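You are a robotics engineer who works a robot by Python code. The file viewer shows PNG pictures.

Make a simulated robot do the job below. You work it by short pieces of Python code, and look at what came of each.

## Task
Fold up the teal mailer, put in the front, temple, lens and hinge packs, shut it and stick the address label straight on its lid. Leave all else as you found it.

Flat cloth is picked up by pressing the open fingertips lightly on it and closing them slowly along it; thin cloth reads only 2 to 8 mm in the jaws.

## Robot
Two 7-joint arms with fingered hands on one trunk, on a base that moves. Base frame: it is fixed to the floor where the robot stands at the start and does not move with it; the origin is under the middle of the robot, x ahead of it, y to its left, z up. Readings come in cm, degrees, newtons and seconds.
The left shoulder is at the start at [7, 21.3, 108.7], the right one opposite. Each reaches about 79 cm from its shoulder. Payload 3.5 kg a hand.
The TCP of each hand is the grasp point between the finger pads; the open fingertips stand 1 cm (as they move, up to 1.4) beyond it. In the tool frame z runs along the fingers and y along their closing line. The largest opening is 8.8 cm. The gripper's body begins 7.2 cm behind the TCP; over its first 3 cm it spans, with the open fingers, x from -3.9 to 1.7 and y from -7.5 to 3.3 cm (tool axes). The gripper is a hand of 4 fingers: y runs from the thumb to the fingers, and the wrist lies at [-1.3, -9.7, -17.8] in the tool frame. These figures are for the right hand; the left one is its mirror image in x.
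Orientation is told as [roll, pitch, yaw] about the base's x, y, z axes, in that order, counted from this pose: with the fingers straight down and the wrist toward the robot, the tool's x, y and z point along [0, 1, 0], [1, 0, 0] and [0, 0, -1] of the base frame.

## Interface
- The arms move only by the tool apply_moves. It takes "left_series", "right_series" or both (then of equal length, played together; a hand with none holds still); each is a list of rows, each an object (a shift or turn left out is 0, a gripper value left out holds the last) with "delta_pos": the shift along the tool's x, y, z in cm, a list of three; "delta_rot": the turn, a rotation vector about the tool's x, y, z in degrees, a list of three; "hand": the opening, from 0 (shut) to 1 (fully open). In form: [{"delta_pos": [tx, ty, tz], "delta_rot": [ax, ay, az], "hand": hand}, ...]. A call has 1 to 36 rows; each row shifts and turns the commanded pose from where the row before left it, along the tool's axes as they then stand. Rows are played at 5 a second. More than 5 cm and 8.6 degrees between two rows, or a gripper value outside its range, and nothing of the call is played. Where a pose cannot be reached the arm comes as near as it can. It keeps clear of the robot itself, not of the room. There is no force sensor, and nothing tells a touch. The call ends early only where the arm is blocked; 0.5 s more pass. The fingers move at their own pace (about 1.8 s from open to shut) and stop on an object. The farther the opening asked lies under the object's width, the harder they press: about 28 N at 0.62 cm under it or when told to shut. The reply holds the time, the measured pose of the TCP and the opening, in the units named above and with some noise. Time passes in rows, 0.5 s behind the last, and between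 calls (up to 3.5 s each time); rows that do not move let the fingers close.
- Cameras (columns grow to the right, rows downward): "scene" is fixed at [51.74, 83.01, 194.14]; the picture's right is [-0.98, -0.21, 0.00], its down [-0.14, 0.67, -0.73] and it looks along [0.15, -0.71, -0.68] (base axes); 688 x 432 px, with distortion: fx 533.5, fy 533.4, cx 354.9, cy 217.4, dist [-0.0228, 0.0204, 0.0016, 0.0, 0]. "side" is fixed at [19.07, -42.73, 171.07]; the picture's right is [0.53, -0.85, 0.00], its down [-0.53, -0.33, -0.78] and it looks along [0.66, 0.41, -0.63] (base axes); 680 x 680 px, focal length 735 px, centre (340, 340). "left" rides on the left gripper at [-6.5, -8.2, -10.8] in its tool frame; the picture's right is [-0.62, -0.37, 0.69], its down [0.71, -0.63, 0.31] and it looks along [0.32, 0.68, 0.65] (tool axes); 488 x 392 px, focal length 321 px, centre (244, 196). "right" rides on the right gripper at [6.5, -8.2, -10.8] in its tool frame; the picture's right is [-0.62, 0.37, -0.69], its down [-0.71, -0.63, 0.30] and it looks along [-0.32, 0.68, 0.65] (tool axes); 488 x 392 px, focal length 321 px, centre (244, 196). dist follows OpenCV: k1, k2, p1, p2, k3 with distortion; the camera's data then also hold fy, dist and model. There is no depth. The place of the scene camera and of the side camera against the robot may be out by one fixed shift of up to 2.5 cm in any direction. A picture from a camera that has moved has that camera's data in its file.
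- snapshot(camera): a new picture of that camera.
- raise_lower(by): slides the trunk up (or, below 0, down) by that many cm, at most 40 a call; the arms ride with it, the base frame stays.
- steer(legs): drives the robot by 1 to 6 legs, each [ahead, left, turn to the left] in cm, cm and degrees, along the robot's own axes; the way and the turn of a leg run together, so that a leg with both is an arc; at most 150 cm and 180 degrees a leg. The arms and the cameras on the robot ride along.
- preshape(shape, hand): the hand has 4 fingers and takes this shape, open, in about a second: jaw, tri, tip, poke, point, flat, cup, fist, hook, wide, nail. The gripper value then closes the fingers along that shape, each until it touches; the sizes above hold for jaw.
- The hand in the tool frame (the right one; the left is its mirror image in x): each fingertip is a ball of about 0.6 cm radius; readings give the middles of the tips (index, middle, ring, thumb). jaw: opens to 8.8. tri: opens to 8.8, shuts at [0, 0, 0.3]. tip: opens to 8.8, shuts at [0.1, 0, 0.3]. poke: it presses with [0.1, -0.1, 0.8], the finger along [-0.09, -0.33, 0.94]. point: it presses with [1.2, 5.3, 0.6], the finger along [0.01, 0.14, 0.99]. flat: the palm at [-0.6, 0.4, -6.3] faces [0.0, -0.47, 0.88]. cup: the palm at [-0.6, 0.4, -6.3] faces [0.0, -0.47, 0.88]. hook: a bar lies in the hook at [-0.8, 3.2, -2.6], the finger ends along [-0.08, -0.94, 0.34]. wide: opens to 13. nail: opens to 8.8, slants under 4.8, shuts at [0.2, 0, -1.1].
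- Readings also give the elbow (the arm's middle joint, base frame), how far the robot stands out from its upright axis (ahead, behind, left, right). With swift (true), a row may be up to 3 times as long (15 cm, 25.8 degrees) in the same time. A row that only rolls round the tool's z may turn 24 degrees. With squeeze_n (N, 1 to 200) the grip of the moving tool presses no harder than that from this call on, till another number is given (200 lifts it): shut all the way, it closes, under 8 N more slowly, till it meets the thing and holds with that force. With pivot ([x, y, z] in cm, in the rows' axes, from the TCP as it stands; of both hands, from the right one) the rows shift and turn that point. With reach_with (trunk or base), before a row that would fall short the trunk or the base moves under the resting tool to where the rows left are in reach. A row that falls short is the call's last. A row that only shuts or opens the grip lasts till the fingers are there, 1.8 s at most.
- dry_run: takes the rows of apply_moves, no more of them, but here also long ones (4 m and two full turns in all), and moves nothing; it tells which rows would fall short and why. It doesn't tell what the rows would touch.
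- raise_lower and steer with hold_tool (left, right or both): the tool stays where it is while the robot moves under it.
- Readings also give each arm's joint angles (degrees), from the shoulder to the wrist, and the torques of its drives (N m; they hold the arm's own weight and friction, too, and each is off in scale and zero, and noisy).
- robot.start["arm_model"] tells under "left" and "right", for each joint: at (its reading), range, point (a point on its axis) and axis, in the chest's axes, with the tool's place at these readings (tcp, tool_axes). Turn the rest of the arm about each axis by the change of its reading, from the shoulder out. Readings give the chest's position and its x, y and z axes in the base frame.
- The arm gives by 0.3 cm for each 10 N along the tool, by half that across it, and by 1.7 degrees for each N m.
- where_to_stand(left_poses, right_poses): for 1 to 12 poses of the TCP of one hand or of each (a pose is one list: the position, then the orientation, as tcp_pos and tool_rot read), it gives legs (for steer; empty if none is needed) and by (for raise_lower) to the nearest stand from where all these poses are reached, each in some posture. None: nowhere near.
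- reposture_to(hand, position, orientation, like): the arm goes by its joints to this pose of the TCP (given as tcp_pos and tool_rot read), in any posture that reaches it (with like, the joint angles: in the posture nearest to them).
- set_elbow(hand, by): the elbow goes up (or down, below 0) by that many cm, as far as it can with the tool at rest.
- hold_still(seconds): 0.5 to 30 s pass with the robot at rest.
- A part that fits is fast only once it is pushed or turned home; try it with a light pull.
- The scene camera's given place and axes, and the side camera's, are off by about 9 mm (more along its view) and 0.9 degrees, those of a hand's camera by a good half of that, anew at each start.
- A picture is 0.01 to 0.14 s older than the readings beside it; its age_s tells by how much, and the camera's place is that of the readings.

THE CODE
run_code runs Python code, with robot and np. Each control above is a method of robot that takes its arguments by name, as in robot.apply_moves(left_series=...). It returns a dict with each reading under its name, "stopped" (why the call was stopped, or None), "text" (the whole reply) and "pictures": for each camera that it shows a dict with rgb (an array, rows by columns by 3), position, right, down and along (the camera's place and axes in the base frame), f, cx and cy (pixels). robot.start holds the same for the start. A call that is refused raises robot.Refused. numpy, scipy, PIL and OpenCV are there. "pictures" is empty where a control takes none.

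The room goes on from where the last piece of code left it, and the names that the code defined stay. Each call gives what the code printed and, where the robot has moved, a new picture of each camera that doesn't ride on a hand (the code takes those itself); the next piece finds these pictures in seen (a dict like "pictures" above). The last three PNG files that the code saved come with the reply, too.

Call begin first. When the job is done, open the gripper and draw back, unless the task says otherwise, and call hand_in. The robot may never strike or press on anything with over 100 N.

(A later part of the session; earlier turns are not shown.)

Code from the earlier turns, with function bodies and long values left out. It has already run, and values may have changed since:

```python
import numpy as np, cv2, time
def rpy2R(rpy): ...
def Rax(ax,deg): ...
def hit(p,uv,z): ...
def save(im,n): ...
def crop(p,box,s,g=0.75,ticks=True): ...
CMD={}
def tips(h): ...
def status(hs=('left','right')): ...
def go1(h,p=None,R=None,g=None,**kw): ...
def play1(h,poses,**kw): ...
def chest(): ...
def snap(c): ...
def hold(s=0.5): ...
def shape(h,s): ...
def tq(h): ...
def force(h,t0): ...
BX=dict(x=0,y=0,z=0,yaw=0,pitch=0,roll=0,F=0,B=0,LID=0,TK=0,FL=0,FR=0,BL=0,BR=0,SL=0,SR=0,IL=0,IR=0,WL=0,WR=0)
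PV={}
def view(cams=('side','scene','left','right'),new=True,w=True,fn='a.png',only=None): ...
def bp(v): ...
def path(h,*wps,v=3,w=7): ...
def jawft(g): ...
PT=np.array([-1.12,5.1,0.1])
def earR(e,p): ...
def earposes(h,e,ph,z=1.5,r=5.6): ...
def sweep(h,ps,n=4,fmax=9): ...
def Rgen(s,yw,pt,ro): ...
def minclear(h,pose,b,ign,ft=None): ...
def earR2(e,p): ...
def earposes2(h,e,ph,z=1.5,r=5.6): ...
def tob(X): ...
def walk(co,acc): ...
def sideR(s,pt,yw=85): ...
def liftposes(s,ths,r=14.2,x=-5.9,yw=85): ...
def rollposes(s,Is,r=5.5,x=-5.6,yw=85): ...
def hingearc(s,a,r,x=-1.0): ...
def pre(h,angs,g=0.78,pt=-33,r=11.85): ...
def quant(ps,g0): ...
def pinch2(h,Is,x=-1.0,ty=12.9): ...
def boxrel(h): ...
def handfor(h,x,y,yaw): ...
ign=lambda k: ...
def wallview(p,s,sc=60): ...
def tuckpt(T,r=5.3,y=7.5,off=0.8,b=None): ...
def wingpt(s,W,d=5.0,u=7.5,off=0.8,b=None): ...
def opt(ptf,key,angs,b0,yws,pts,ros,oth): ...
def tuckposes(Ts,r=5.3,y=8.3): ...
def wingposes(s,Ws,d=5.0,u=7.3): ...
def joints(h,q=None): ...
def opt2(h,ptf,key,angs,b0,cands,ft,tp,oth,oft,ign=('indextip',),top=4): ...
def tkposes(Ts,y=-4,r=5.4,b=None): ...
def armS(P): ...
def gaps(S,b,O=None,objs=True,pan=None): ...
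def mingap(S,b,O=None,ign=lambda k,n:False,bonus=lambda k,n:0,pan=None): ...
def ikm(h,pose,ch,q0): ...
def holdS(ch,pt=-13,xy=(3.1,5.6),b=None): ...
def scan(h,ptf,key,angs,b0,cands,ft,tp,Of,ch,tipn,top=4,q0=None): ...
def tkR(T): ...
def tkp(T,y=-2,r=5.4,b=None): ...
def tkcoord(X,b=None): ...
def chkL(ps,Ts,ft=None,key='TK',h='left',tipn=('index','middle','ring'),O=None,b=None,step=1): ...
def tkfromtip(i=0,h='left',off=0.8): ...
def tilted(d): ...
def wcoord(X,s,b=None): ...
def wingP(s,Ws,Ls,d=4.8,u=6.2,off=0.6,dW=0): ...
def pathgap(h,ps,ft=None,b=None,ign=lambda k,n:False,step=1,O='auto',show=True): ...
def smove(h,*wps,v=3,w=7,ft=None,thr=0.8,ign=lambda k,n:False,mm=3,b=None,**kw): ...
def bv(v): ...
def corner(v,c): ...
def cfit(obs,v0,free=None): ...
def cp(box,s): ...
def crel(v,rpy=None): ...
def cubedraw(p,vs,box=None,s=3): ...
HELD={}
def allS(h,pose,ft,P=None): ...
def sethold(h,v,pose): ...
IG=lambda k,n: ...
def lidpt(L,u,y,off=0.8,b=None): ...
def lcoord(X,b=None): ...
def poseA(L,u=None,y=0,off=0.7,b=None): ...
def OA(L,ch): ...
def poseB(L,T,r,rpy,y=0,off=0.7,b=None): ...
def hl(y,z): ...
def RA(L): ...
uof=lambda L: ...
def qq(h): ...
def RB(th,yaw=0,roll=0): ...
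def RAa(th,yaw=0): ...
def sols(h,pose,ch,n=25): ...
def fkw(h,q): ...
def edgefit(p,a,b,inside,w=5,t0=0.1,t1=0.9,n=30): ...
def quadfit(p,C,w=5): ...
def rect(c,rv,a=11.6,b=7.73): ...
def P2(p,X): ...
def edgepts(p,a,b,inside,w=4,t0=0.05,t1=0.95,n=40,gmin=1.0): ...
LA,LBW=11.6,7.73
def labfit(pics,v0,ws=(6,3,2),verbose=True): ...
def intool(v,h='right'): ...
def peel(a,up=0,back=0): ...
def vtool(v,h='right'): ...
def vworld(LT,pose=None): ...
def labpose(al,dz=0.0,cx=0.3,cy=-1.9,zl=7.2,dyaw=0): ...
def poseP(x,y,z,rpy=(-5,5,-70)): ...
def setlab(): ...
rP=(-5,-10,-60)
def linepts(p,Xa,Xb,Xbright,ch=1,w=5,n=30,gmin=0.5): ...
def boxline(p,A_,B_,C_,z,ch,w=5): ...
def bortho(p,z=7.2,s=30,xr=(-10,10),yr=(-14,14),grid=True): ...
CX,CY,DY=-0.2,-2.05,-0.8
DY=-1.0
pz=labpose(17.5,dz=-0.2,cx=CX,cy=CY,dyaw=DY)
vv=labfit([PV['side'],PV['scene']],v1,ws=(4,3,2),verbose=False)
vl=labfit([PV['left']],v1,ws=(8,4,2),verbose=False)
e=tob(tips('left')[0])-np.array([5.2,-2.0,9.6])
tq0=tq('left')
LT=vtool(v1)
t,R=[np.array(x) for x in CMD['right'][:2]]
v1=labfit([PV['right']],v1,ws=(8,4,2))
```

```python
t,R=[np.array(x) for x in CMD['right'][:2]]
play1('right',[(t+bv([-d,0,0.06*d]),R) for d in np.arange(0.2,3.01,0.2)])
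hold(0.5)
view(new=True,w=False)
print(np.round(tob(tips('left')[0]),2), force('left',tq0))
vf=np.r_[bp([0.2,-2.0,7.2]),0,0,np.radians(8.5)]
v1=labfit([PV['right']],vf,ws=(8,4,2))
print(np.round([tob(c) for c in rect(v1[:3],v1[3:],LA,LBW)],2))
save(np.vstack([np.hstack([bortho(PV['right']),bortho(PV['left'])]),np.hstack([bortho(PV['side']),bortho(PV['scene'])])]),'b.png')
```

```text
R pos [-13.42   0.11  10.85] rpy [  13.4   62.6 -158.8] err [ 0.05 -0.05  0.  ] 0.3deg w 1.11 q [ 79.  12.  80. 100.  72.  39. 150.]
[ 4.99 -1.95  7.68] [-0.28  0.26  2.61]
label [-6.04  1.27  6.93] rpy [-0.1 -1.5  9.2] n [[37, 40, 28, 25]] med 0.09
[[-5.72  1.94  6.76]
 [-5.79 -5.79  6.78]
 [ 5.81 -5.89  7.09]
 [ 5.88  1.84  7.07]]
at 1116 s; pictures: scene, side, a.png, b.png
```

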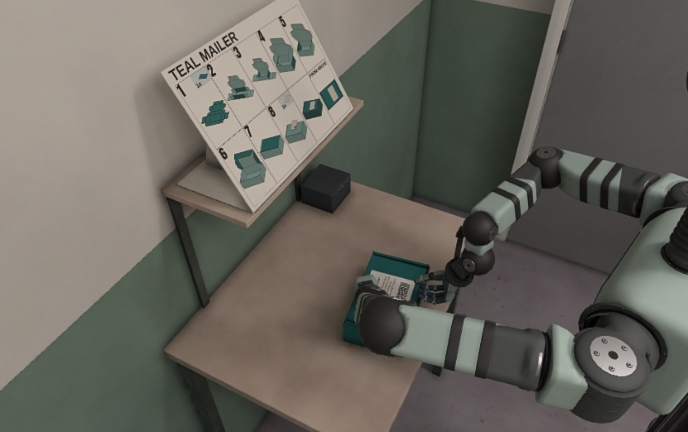

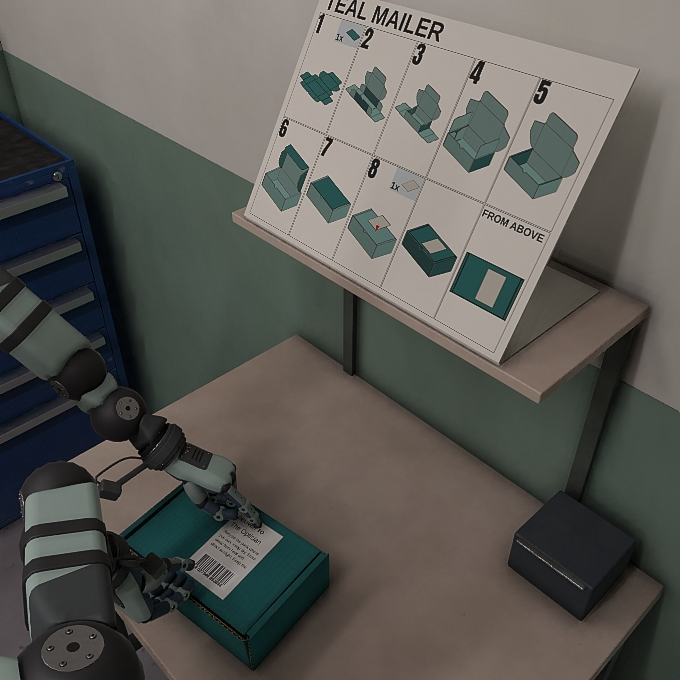

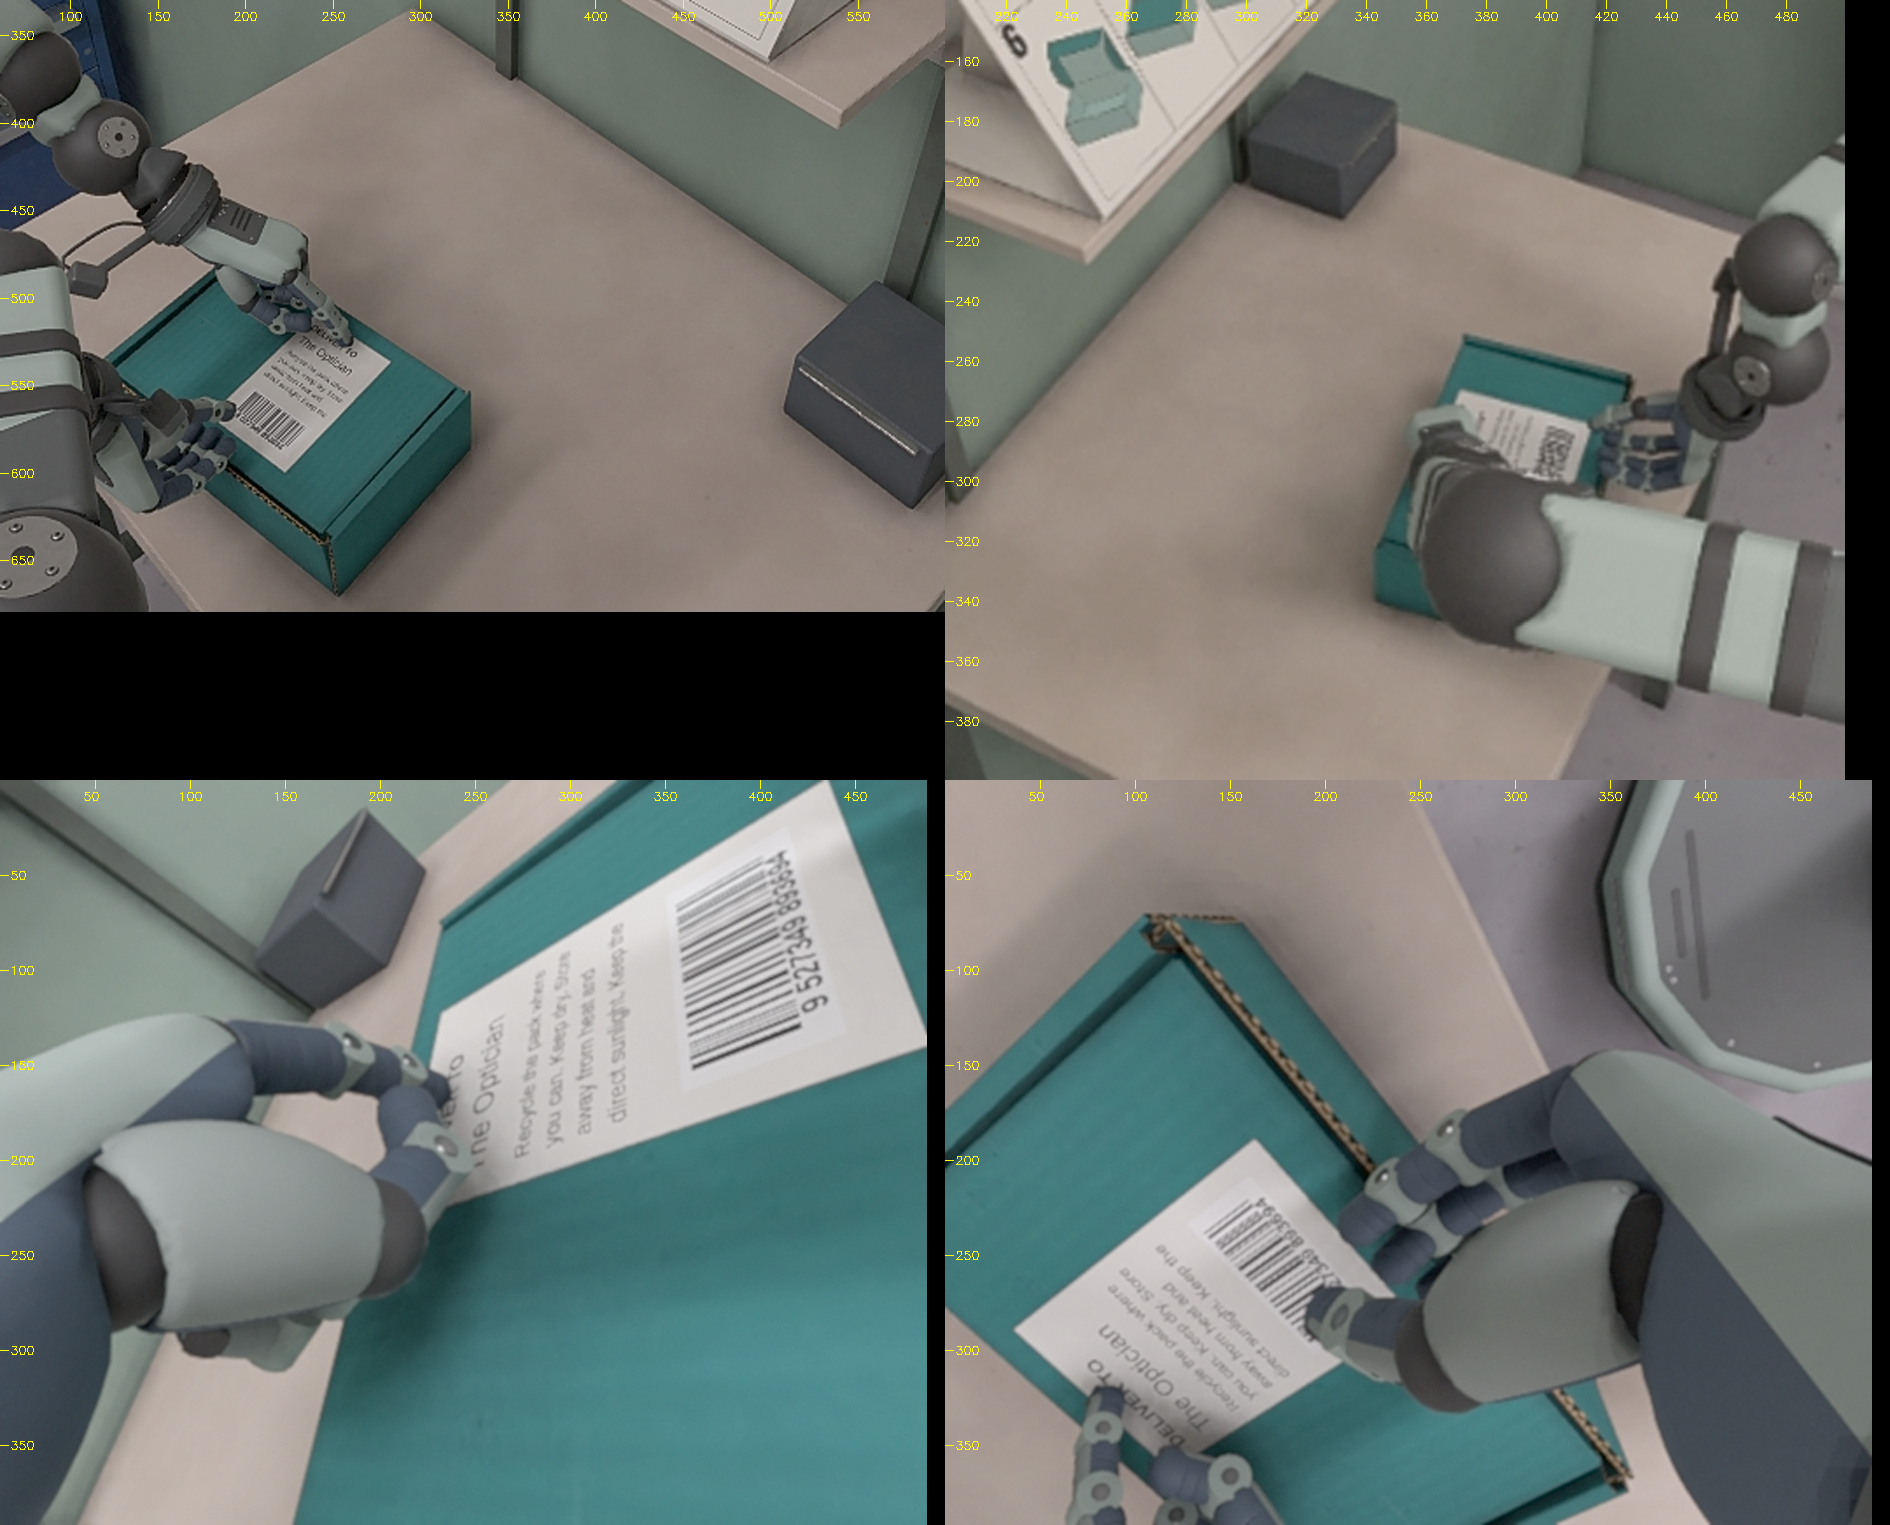

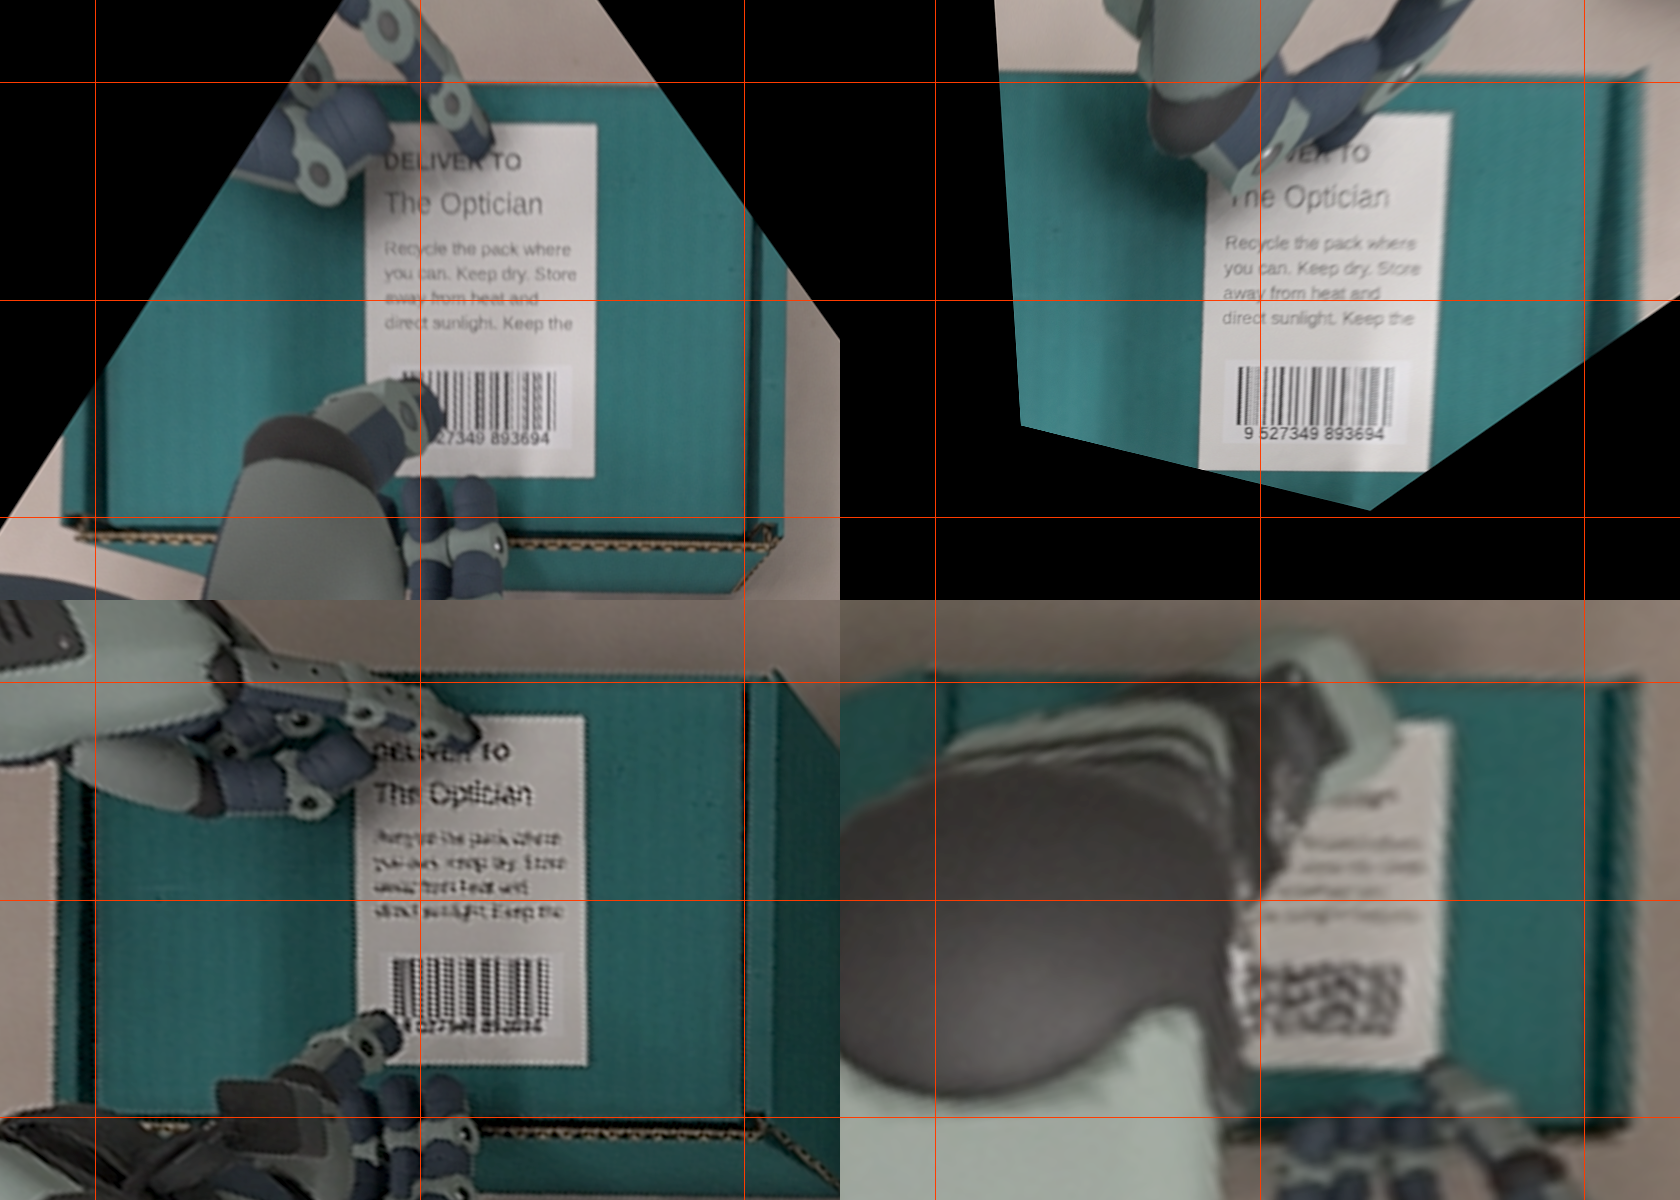

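```python
t,R=[np.array(x) for x in CMD['right'][:2]]
smove('right',(t+np.array([0,-3,3.5]),R),(t+np.array([2,-14,7]),Rax([0,1,0],-8)@R),ft=jawft(0.13),thr=0.2,v=1.5,w=4,ign=lambda k,n:k=='other' and False)
def pressat(x,y,depth=0.4,hold_s=1.0):
    zc=7.72+0.026*(x-5)
    play1('left',[poseP(x-e[0],y-e[1],z,rP) for z in np.r_[zc+0.5,zc+0.2,np.linspace(zc,zc-depth,4)]],quiet=True)
    hold(hold_s); print((x,y),'tip',np.round(tob(tips('left')[0]),2),'F',force('left',tq0))
def liftto(x,y):
    cur=tob(CMD['left'][0]+CMD['left'][1]@PT)
    play1('left',[poseP(cur[0],cur[1],z,rP) for z in (cur[2]+0.3,cur[2]+0.7,9.0)]+path_between(cur,x,y),quiet=True)
def path_between(cur,x,y):
    n=int(np.ceil(np.hypot(x-cur[0],y-cur[1])/1.5))+1
    return [poseP(cur[0]+(x-e[0]-cur[0])*k/n,cur[1]+(y-e[1]-cur[1])*k/n,9.0,rP) for k in range(1,n+1)]+[poseP(x-e[0],y-e[1],9.0,rP)]
play1('left',[poseP(5.2-e[0],-2.0-e[1],z,rP) for z in (7.5,7.4,7.3)]); hold(1.0); print(np.round(tob(tips('left')[0]),2), force('left',tq0))
liftto(0.1,-2.0); tq0=tq('left'); pressat(0.1,-2.0,0.45)
view(new=True,w=False)
v1=labfit([PV['right'],PV['side']],v1,ws=(6,3,2))
print(np.round([tob(c) for c in rect(v1[:3],v1[3:],LA,LBW)],2))
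```

```text
right gap (2.08, ('F', 'middle'), 0) of 12 margin 15
R pos [-11.53 -13.64  17.62] rpy [  21.6   69.9 -151.4] err [-0.06  0.2  -0.23] 0.3deg w 1.11 q [ 88.  39.  79. 113.  59.  36. 131.]
L pos [-3.33  6.83  6.74] rpy [ -4.9 -10.6 -50.4] err [ 0.14 -0.04  0.49] 0.6deg w 0.02 q [ 92.  27.  40.  85.  -5.   9. -67.]
[ 5.2  -1.97  7.74] [-0.42  0.31  4.17]
(0.1, -2.0) tip [ 0.02 -2.07  7.44] F [ 3.52 -3.07  0.33]
label [-5.54  2.06  6.28] rpy [-0.3 -1.9  9.2] n [[19, 12, 40, 30], [40, 40, 40, 35]] med 0.1
[[-5.09  2.63  6.07]
 [-5.15 -5.1   6.11]
 [ 6.44 -5.19  6.49]
 [ 6.5   2.54  6.45]]
at 1126 s; pictures: scene, side, a.png
```

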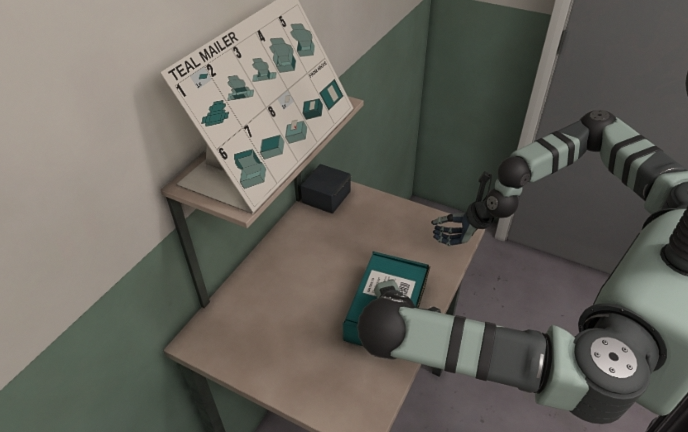

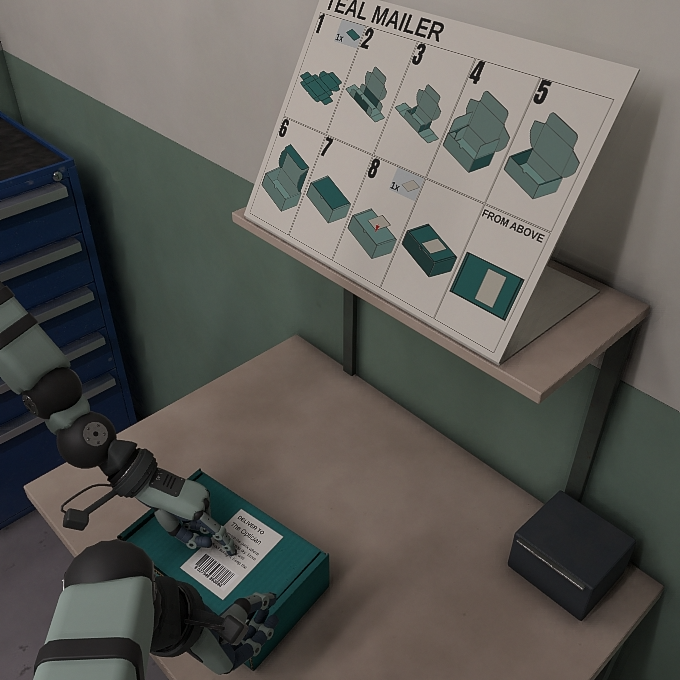

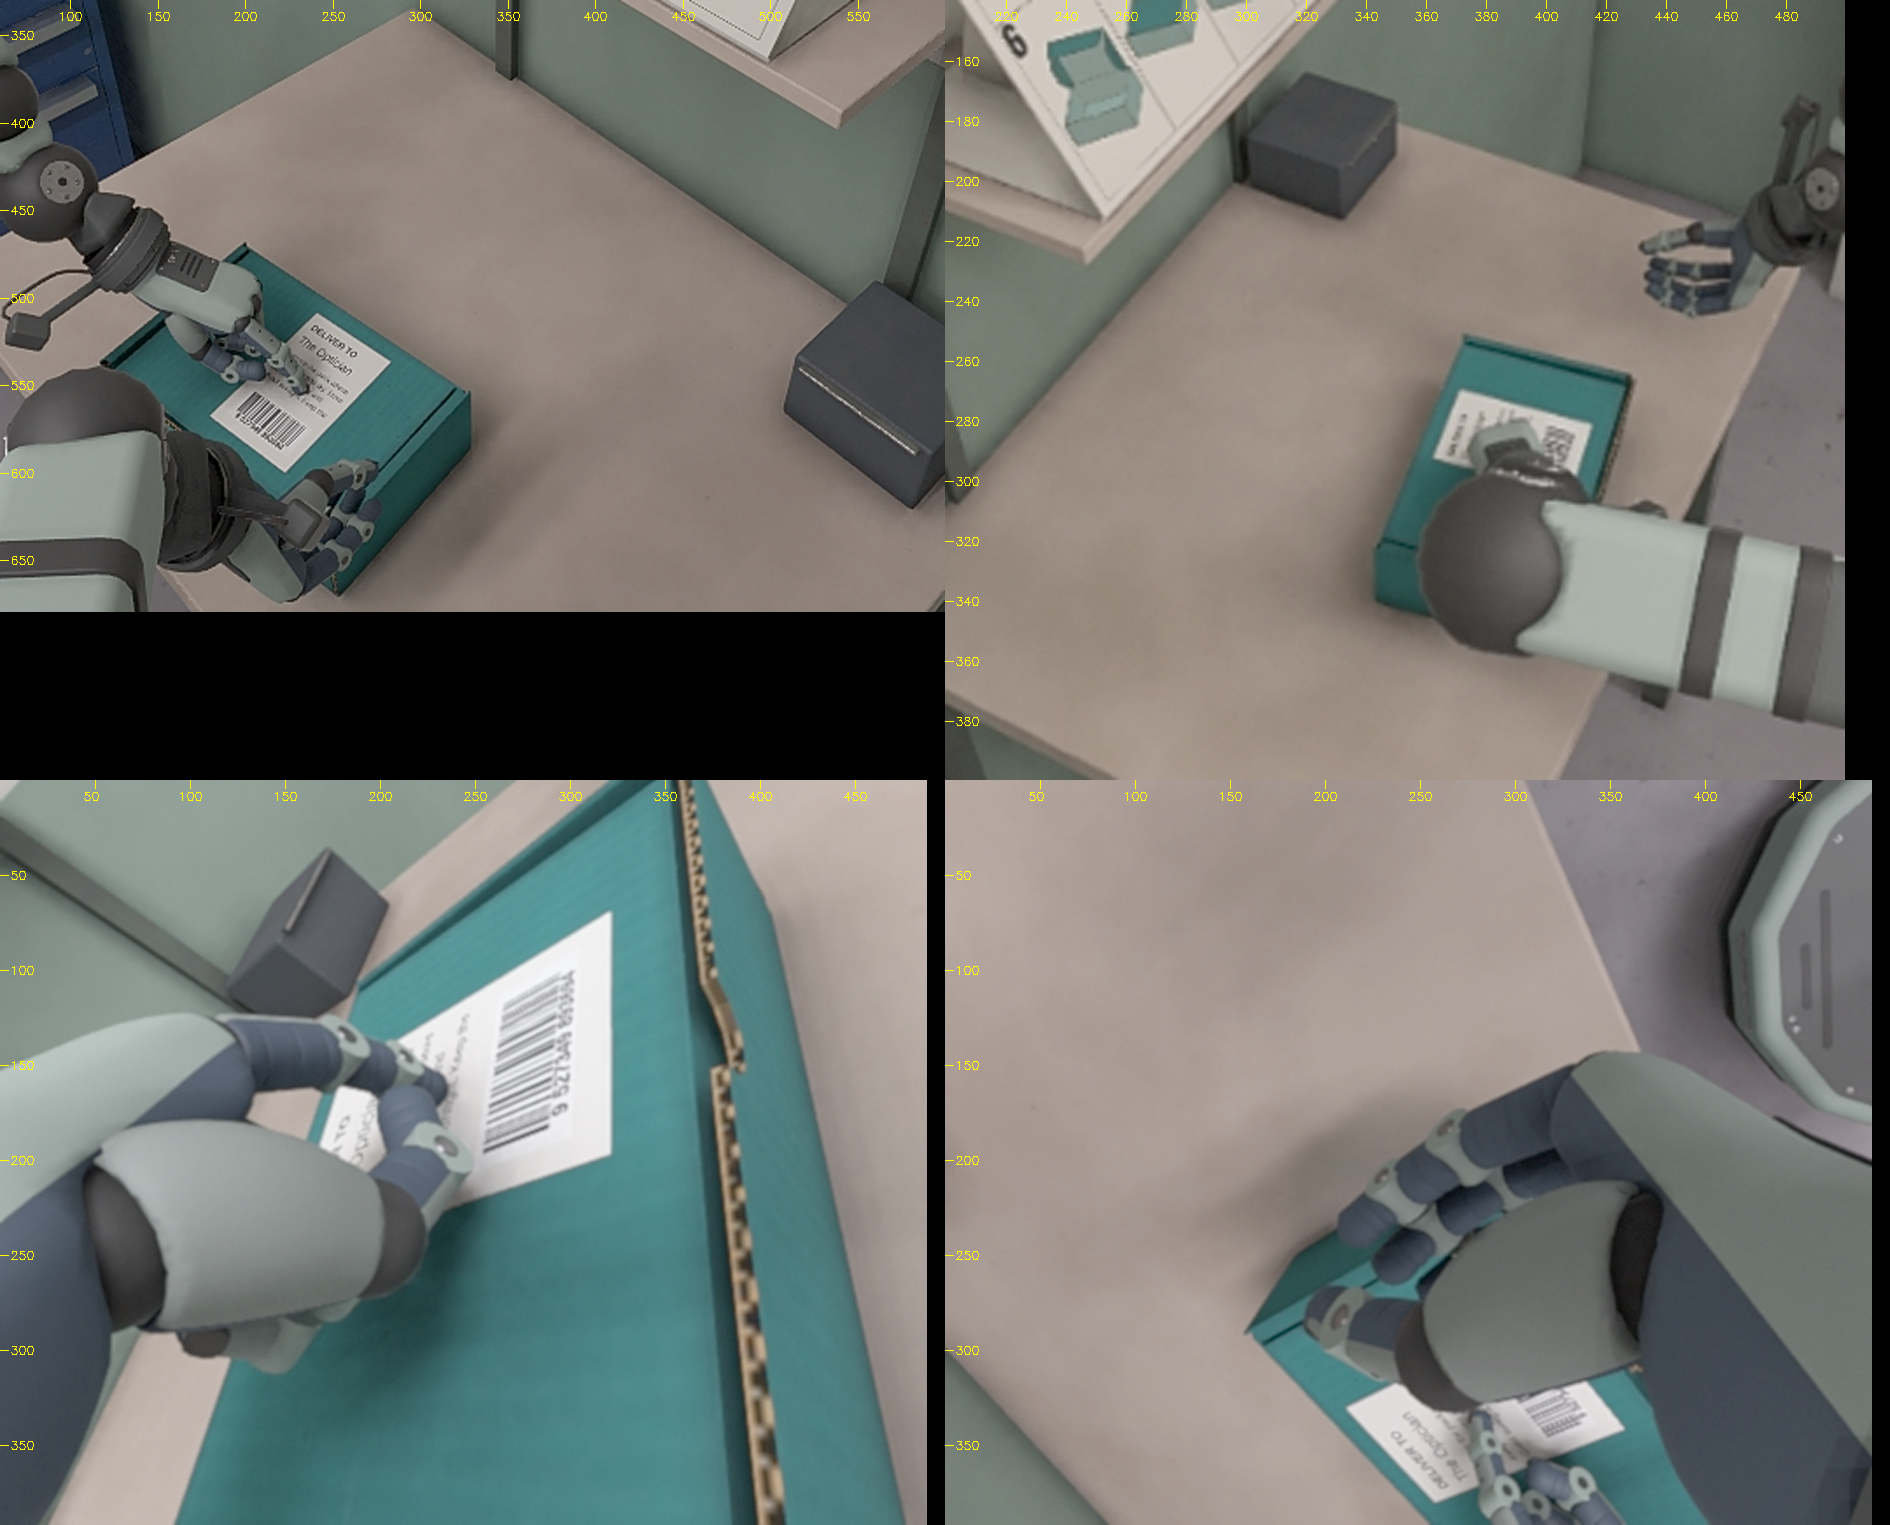

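```python
play1('left',[poseP(0.1-e[0],-2.0-e[1],z,rP) for z in (7.05,6.95,6.85)],quiet=True); hold(1.5); print(np.round(tob(tips('left')[0]),2), force('left',tq0))
for x,y in [(-4.3,-2.0),(-4.3,0.5),(-4.3,-4.5),(4.5,-4.5),(4.5,0.5)]:
    pz=poseP(x,y,7.7,rP); q,m,P=ikm('left',pz,chest(),qq('left'))
    g=mingap(allS('left',pz,'point',P),BX,allS('right',CMD['right'],None,joints('right')),ign=lambda k,n:k=='LID' and n in('indextip','index')); print(round(m),g)
    assert m>10 and g[0]>0.3
    liftto(x,y); tq0=tq('left'); pressat(x,y,0.6,0.8)
liftto(4.5,0.5)
view(new=True,w=False)
```

```text
[-0.09 -2.18  7.44] [ 2.09 -1.12  7.31]
39 (0.81, ('LID', 'thumb'))
(-4.3, -2.0) tip [-4.38 -2.19  7.33] F [-1.06  2.2   9.25]
36 (0.81, ('LID', 'thumb'))
(-4.3, 0.5) tip [-4.28  0.43  7.28] F [-0.21 -2.23  5.27]
43 (0.81, ('LID', 'thumb'))
(-4.3, -4.5) tip [-4.39 -4.52  7.33] F [-0.75  1.07  7.08]
49 (0.8, ('LID', 'thumb'))
(4.5, -4.5) tip [ 4.8  -4.59  7.71] F [-3.73  1.15  9.69]
55 (0.8, ('LID', 'thumb'))
(4.5, 0.5) tip [4.68 0.25 7.66] F [-1.04  2.46  9.38]
at 1152 s; pictures: scene, side, a.png
```

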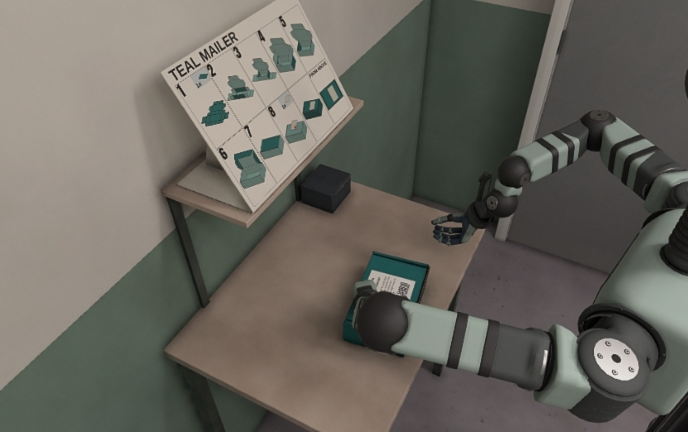

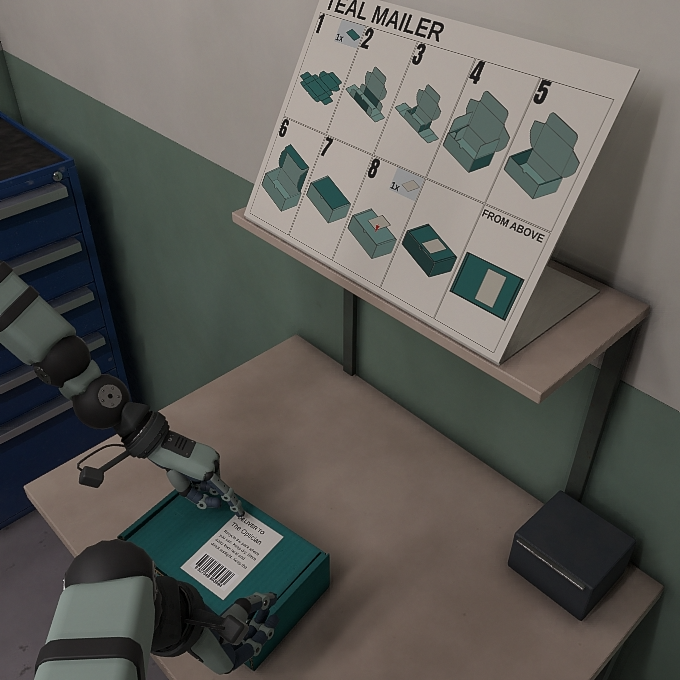

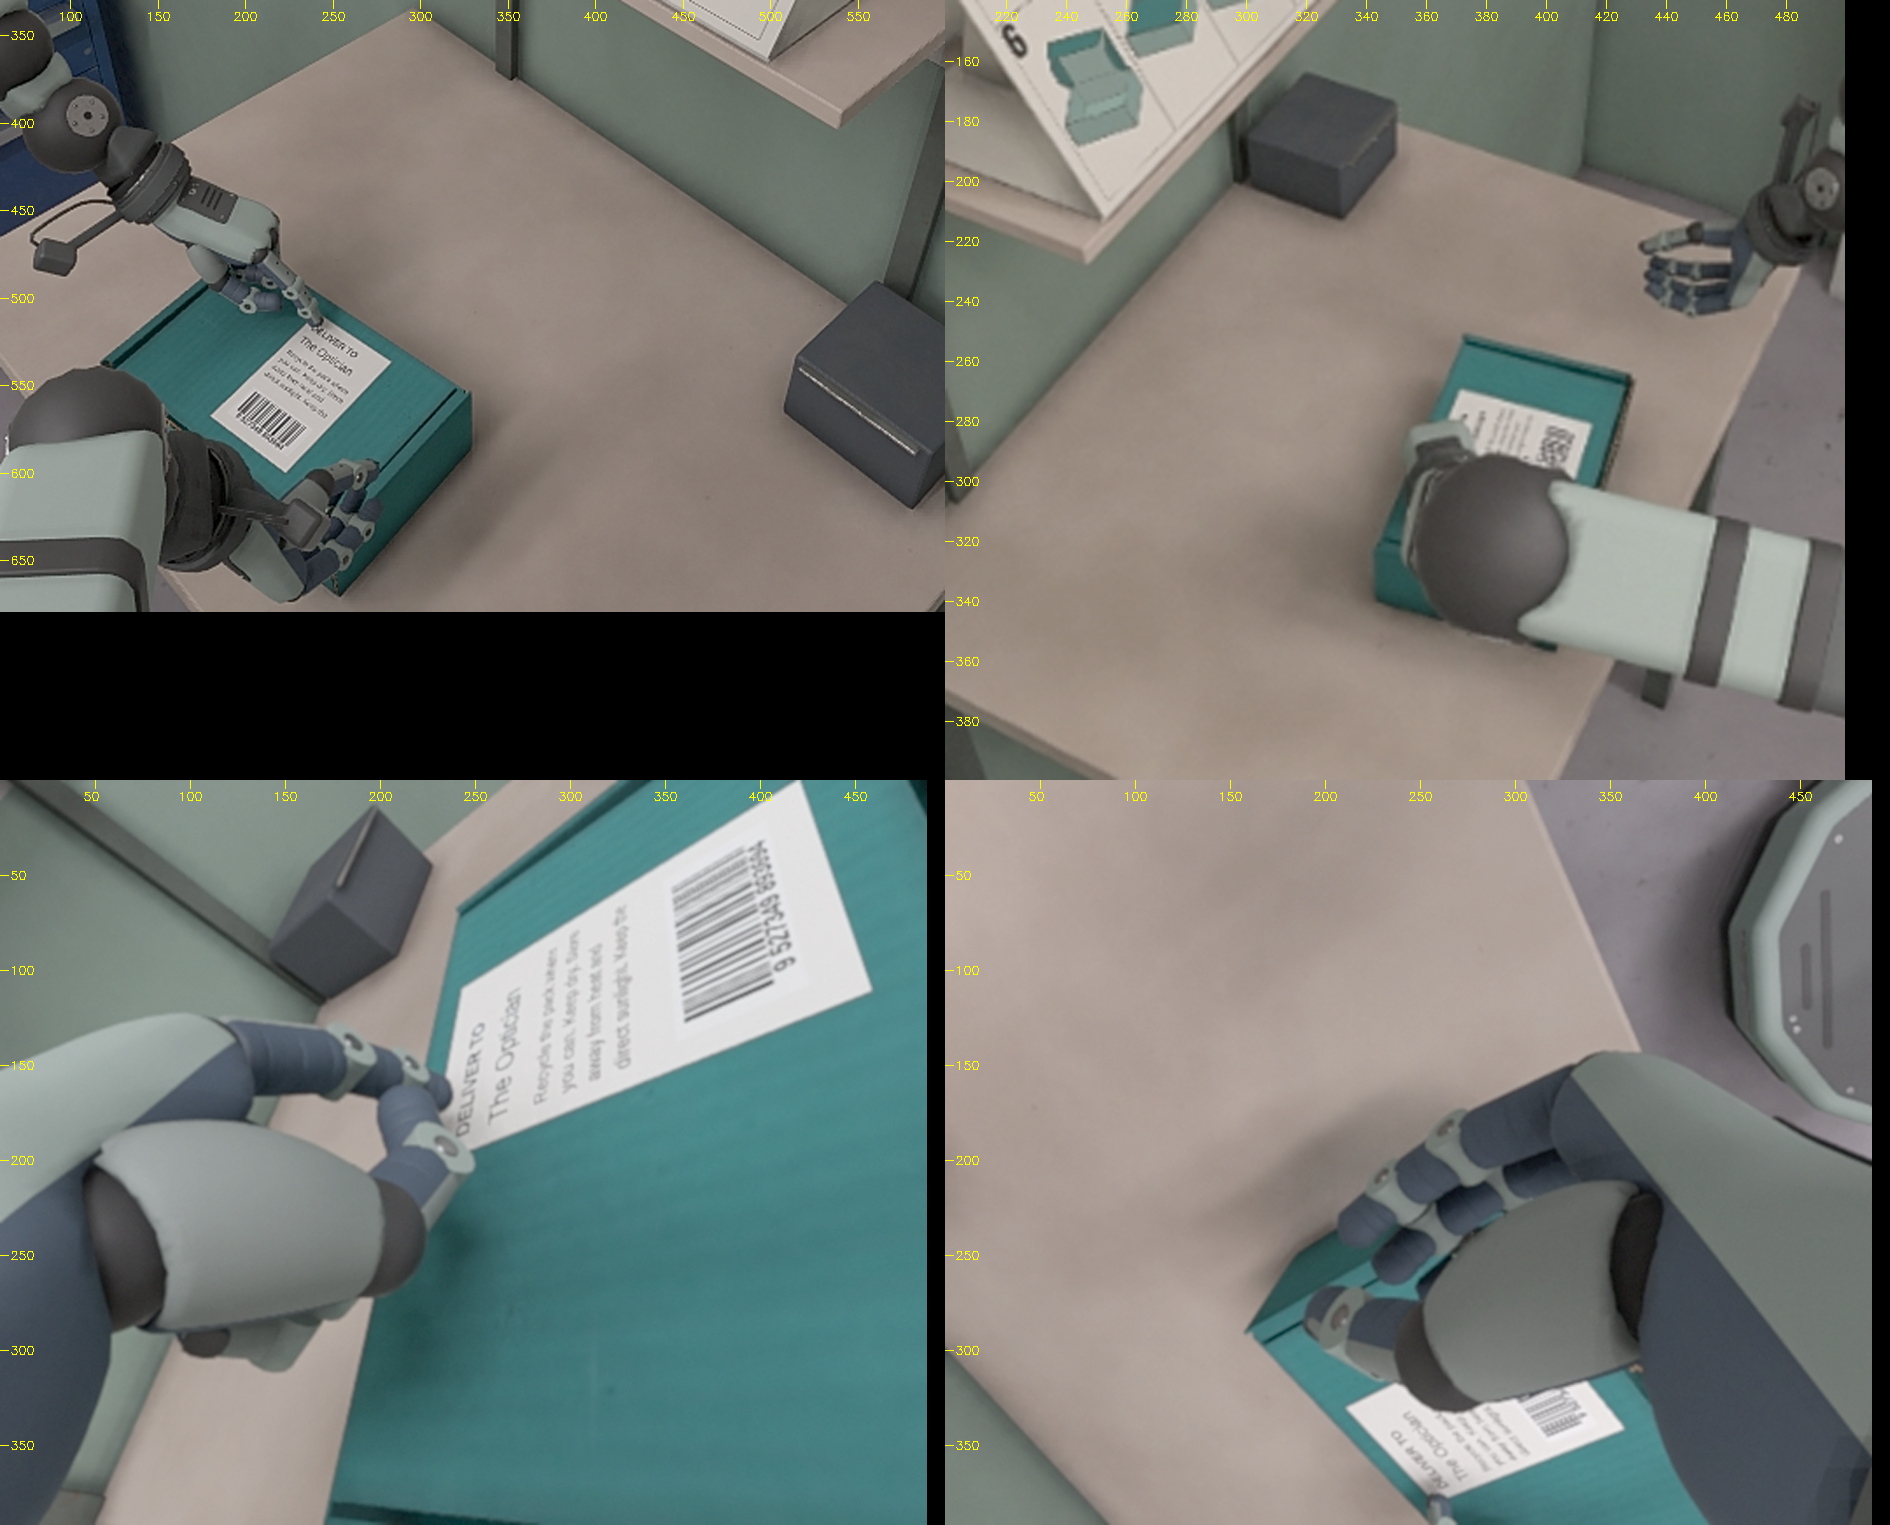

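```python
liftto(0.1,-1.6); hold(0.5)
s_before=[snap('side') for _ in range(2)]
tq0=tq('left')
zc=7.72+0.026*(0.1-5)
play1('left',[poseP(0.1-e[0],-1.6-e[1],z,rP) for z in (zc+0.5,zc+0.2,zc,zc-0.15,zc-0.3)],quiet=True)
print(np.round(tob(tips('left')[0]),2), force('left',tq0))
play1('left',[poseP(0.1-e[0],-1.6-d-e[1],zc-0.3,rP) for d in (0.15,0.3,0.45,0.6,0.75,0.9)],quiet=True)
print(np.round(tob(tips('left')[0]),2), force('left',tq0))
liftto(0.1,-1.6); hold(0.5)
s_after=[snap('side') for _ in range(2)]
a_=bortho(s_before[0],s=40); b_=bortho(s_after[0],s=40)
save(np.hstack([a_,b_]),'b.png')
for s_ in (s_before[0],s_after[0]):
    uv,ee=quadfit(s_,rect(bp([0.2,-1.85,7.2]),[0,0,np.radians(9.2)],LA,LBW),4)
    print(np.round([tob(np.array(hit(s_,q,7.2)))[:2] for q in uv],2).tolist(), boxline(s_,[(-3,-10.8,7.1)],[(6.5,-10.8,7.25)],(0,0,7.2),7.15,1,3), boxline(s_,[(7.45,-10,7.3)],[(7.45,3,7.3)],(12,0,7.3),7.25,0,4))
```

```text
[ 0.23 -1.54  7.51] [-0.18  1.3   5.24]
[ 0.16 -2.25  7.48] [-1.25  4.07  6.65]
[[-5.52, 1.93], [-5.56, -5.69], [6.07, -5.58], [6.11, 2.1]] ('y', np.float64(-10.77), 'yaw', np.float64(-0.22), 24) ('x', np.float64(7.52), 'yaw', np.float64(-0.66), 30)
[[-5.52, 1.9], [-5.55, -5.73], [6.07, -5.62], [6.11, 2.03]] ('y', np.float64(-10.81), 'yaw', np.float64(-0.34), 24) ('x', np.float64(7.52), 'yaw', np.float64(-0.63), 30)
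at 1159 s; pictures: scene, side
```

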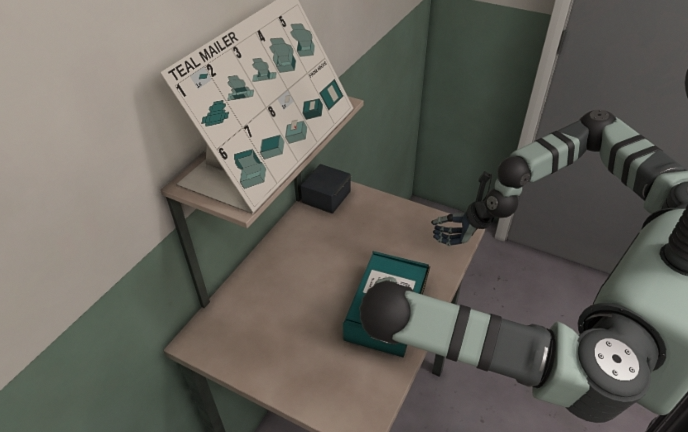

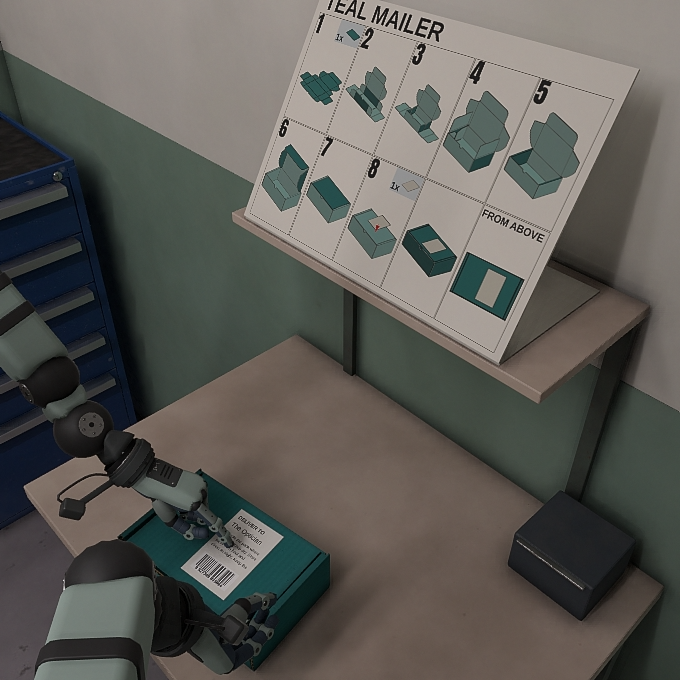

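```python
smove('left',poseP(0.1,0,13,rP),poseP(1,14,20,rP),(np.array([-12,34,24]),rpy2R((0,-25,-55))),ft='point',thr=0.8,ign=lambda k,n:False)
shape('left','jaw')
t,R=[np.array(x) for x in CMD['right'][:2]]
smove('right',(np.array([-10,-28,22.]),RB(8,-10)),ft=jawft(0.13),thr=2)
go1('right',g=1.0)
hold(3.0)
sd=snap('side'); sc=snap('scene')
save(crop(sd,(105,455,345,680),6),'b.png')
save(np.hstack([bortho(sd,s=35),bortho(sc,s=35)]),'c.png')
uv,ee=quadfit(sd,rect(bp([0.2,-1.85,7.2]),[0,0,np.radians(9.2)],LA,LBW),4)
Q=np.array([tob(np.array(hit(sd,q,z)))[:2] for q,z in zip(uv,(7.1,7.1,7.35,7.35))]); print(np.round(Q,2).tolist(),'yaw far edge',np.degrees(np.arctan2(Q[2,0]-Q[3,0],Q[3,1]-Q[2,1])),'long',np.degrees(np.arctan2(Q[2,1]-Q[1,1],Q[2,0]-Q[1,0])),np.degrees(np.arctan2(Q[3,1]-Q[0,1],Q[3,0]-Q[0,0])))
print(boxline(sd,[(7.45,-10,7.3)],[(7.45,10,7.3)],(12,0,7.3),7.35,0,4), boxline(sd,[(-6.5,-10.8,7.1)],[(6.5,-10.8,7.25)],(0,0,7.2),7.2,1,3))
status()
```

```text
left gap (2.94, ('LID', 'indextip'), 0) of 13 margin 22
L pos [-11.77  33.95  23.82] rpy [  0.4 -24.8 -55.1] err [ 0.23 -0.05 -0.18] 0.4deg w 0.0 q [170.  61. -39. 119. -28. -18. -94.]
right gap (9, None, 0) of 5 margin 30
R pos [-10.08 -27.89  21.72] rpy [  0.2  82.1 170.1] err [-0.08  0.11 -0.28] 0.1deg w 1.11 q [ 89.  59.  79. 110.  42.  35. 124.]
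R pos [-10.04 -27.85  21.68] rpy [  0.5  82.1 170.3] err [-0.04  0.15 -0.32] 0.2deg w 8.25 q [ 89.  59.  79. 110.  42.  35. 124.]
[[-5.48, 1.96], [-5.51, -5.69], [5.99, -5.7], [6.03, 1.95]] yaw far edge -0.2721497842519829 long -0.05451455135281212 -0.06222187160239111
('x', np.float64(7.47), 'yaw', np.float64(-0.66), 30) ('y', np.float64(-10.83), 'yaw', np.float64(-0.3), 30)
L pos [-12.1   33.89  23.8 ] rpy [  0.4 -24.8 -55.1] err [-0.1  -0.11 -0.2 ] 0.4deg w 8.76 q [170.  61. -39. 119. -28. -18. -94.]
R pos [-10.04 -27.85  21.68] rpy [  0.5  82.1 170.3] err [-0.04  0.15 -0.32] 0.2deg w 8.25 q [ 89.  59.  79. 110.  42.  35. 124.]
at 1174 s; pictures: scene, side, b.png, c.png
```

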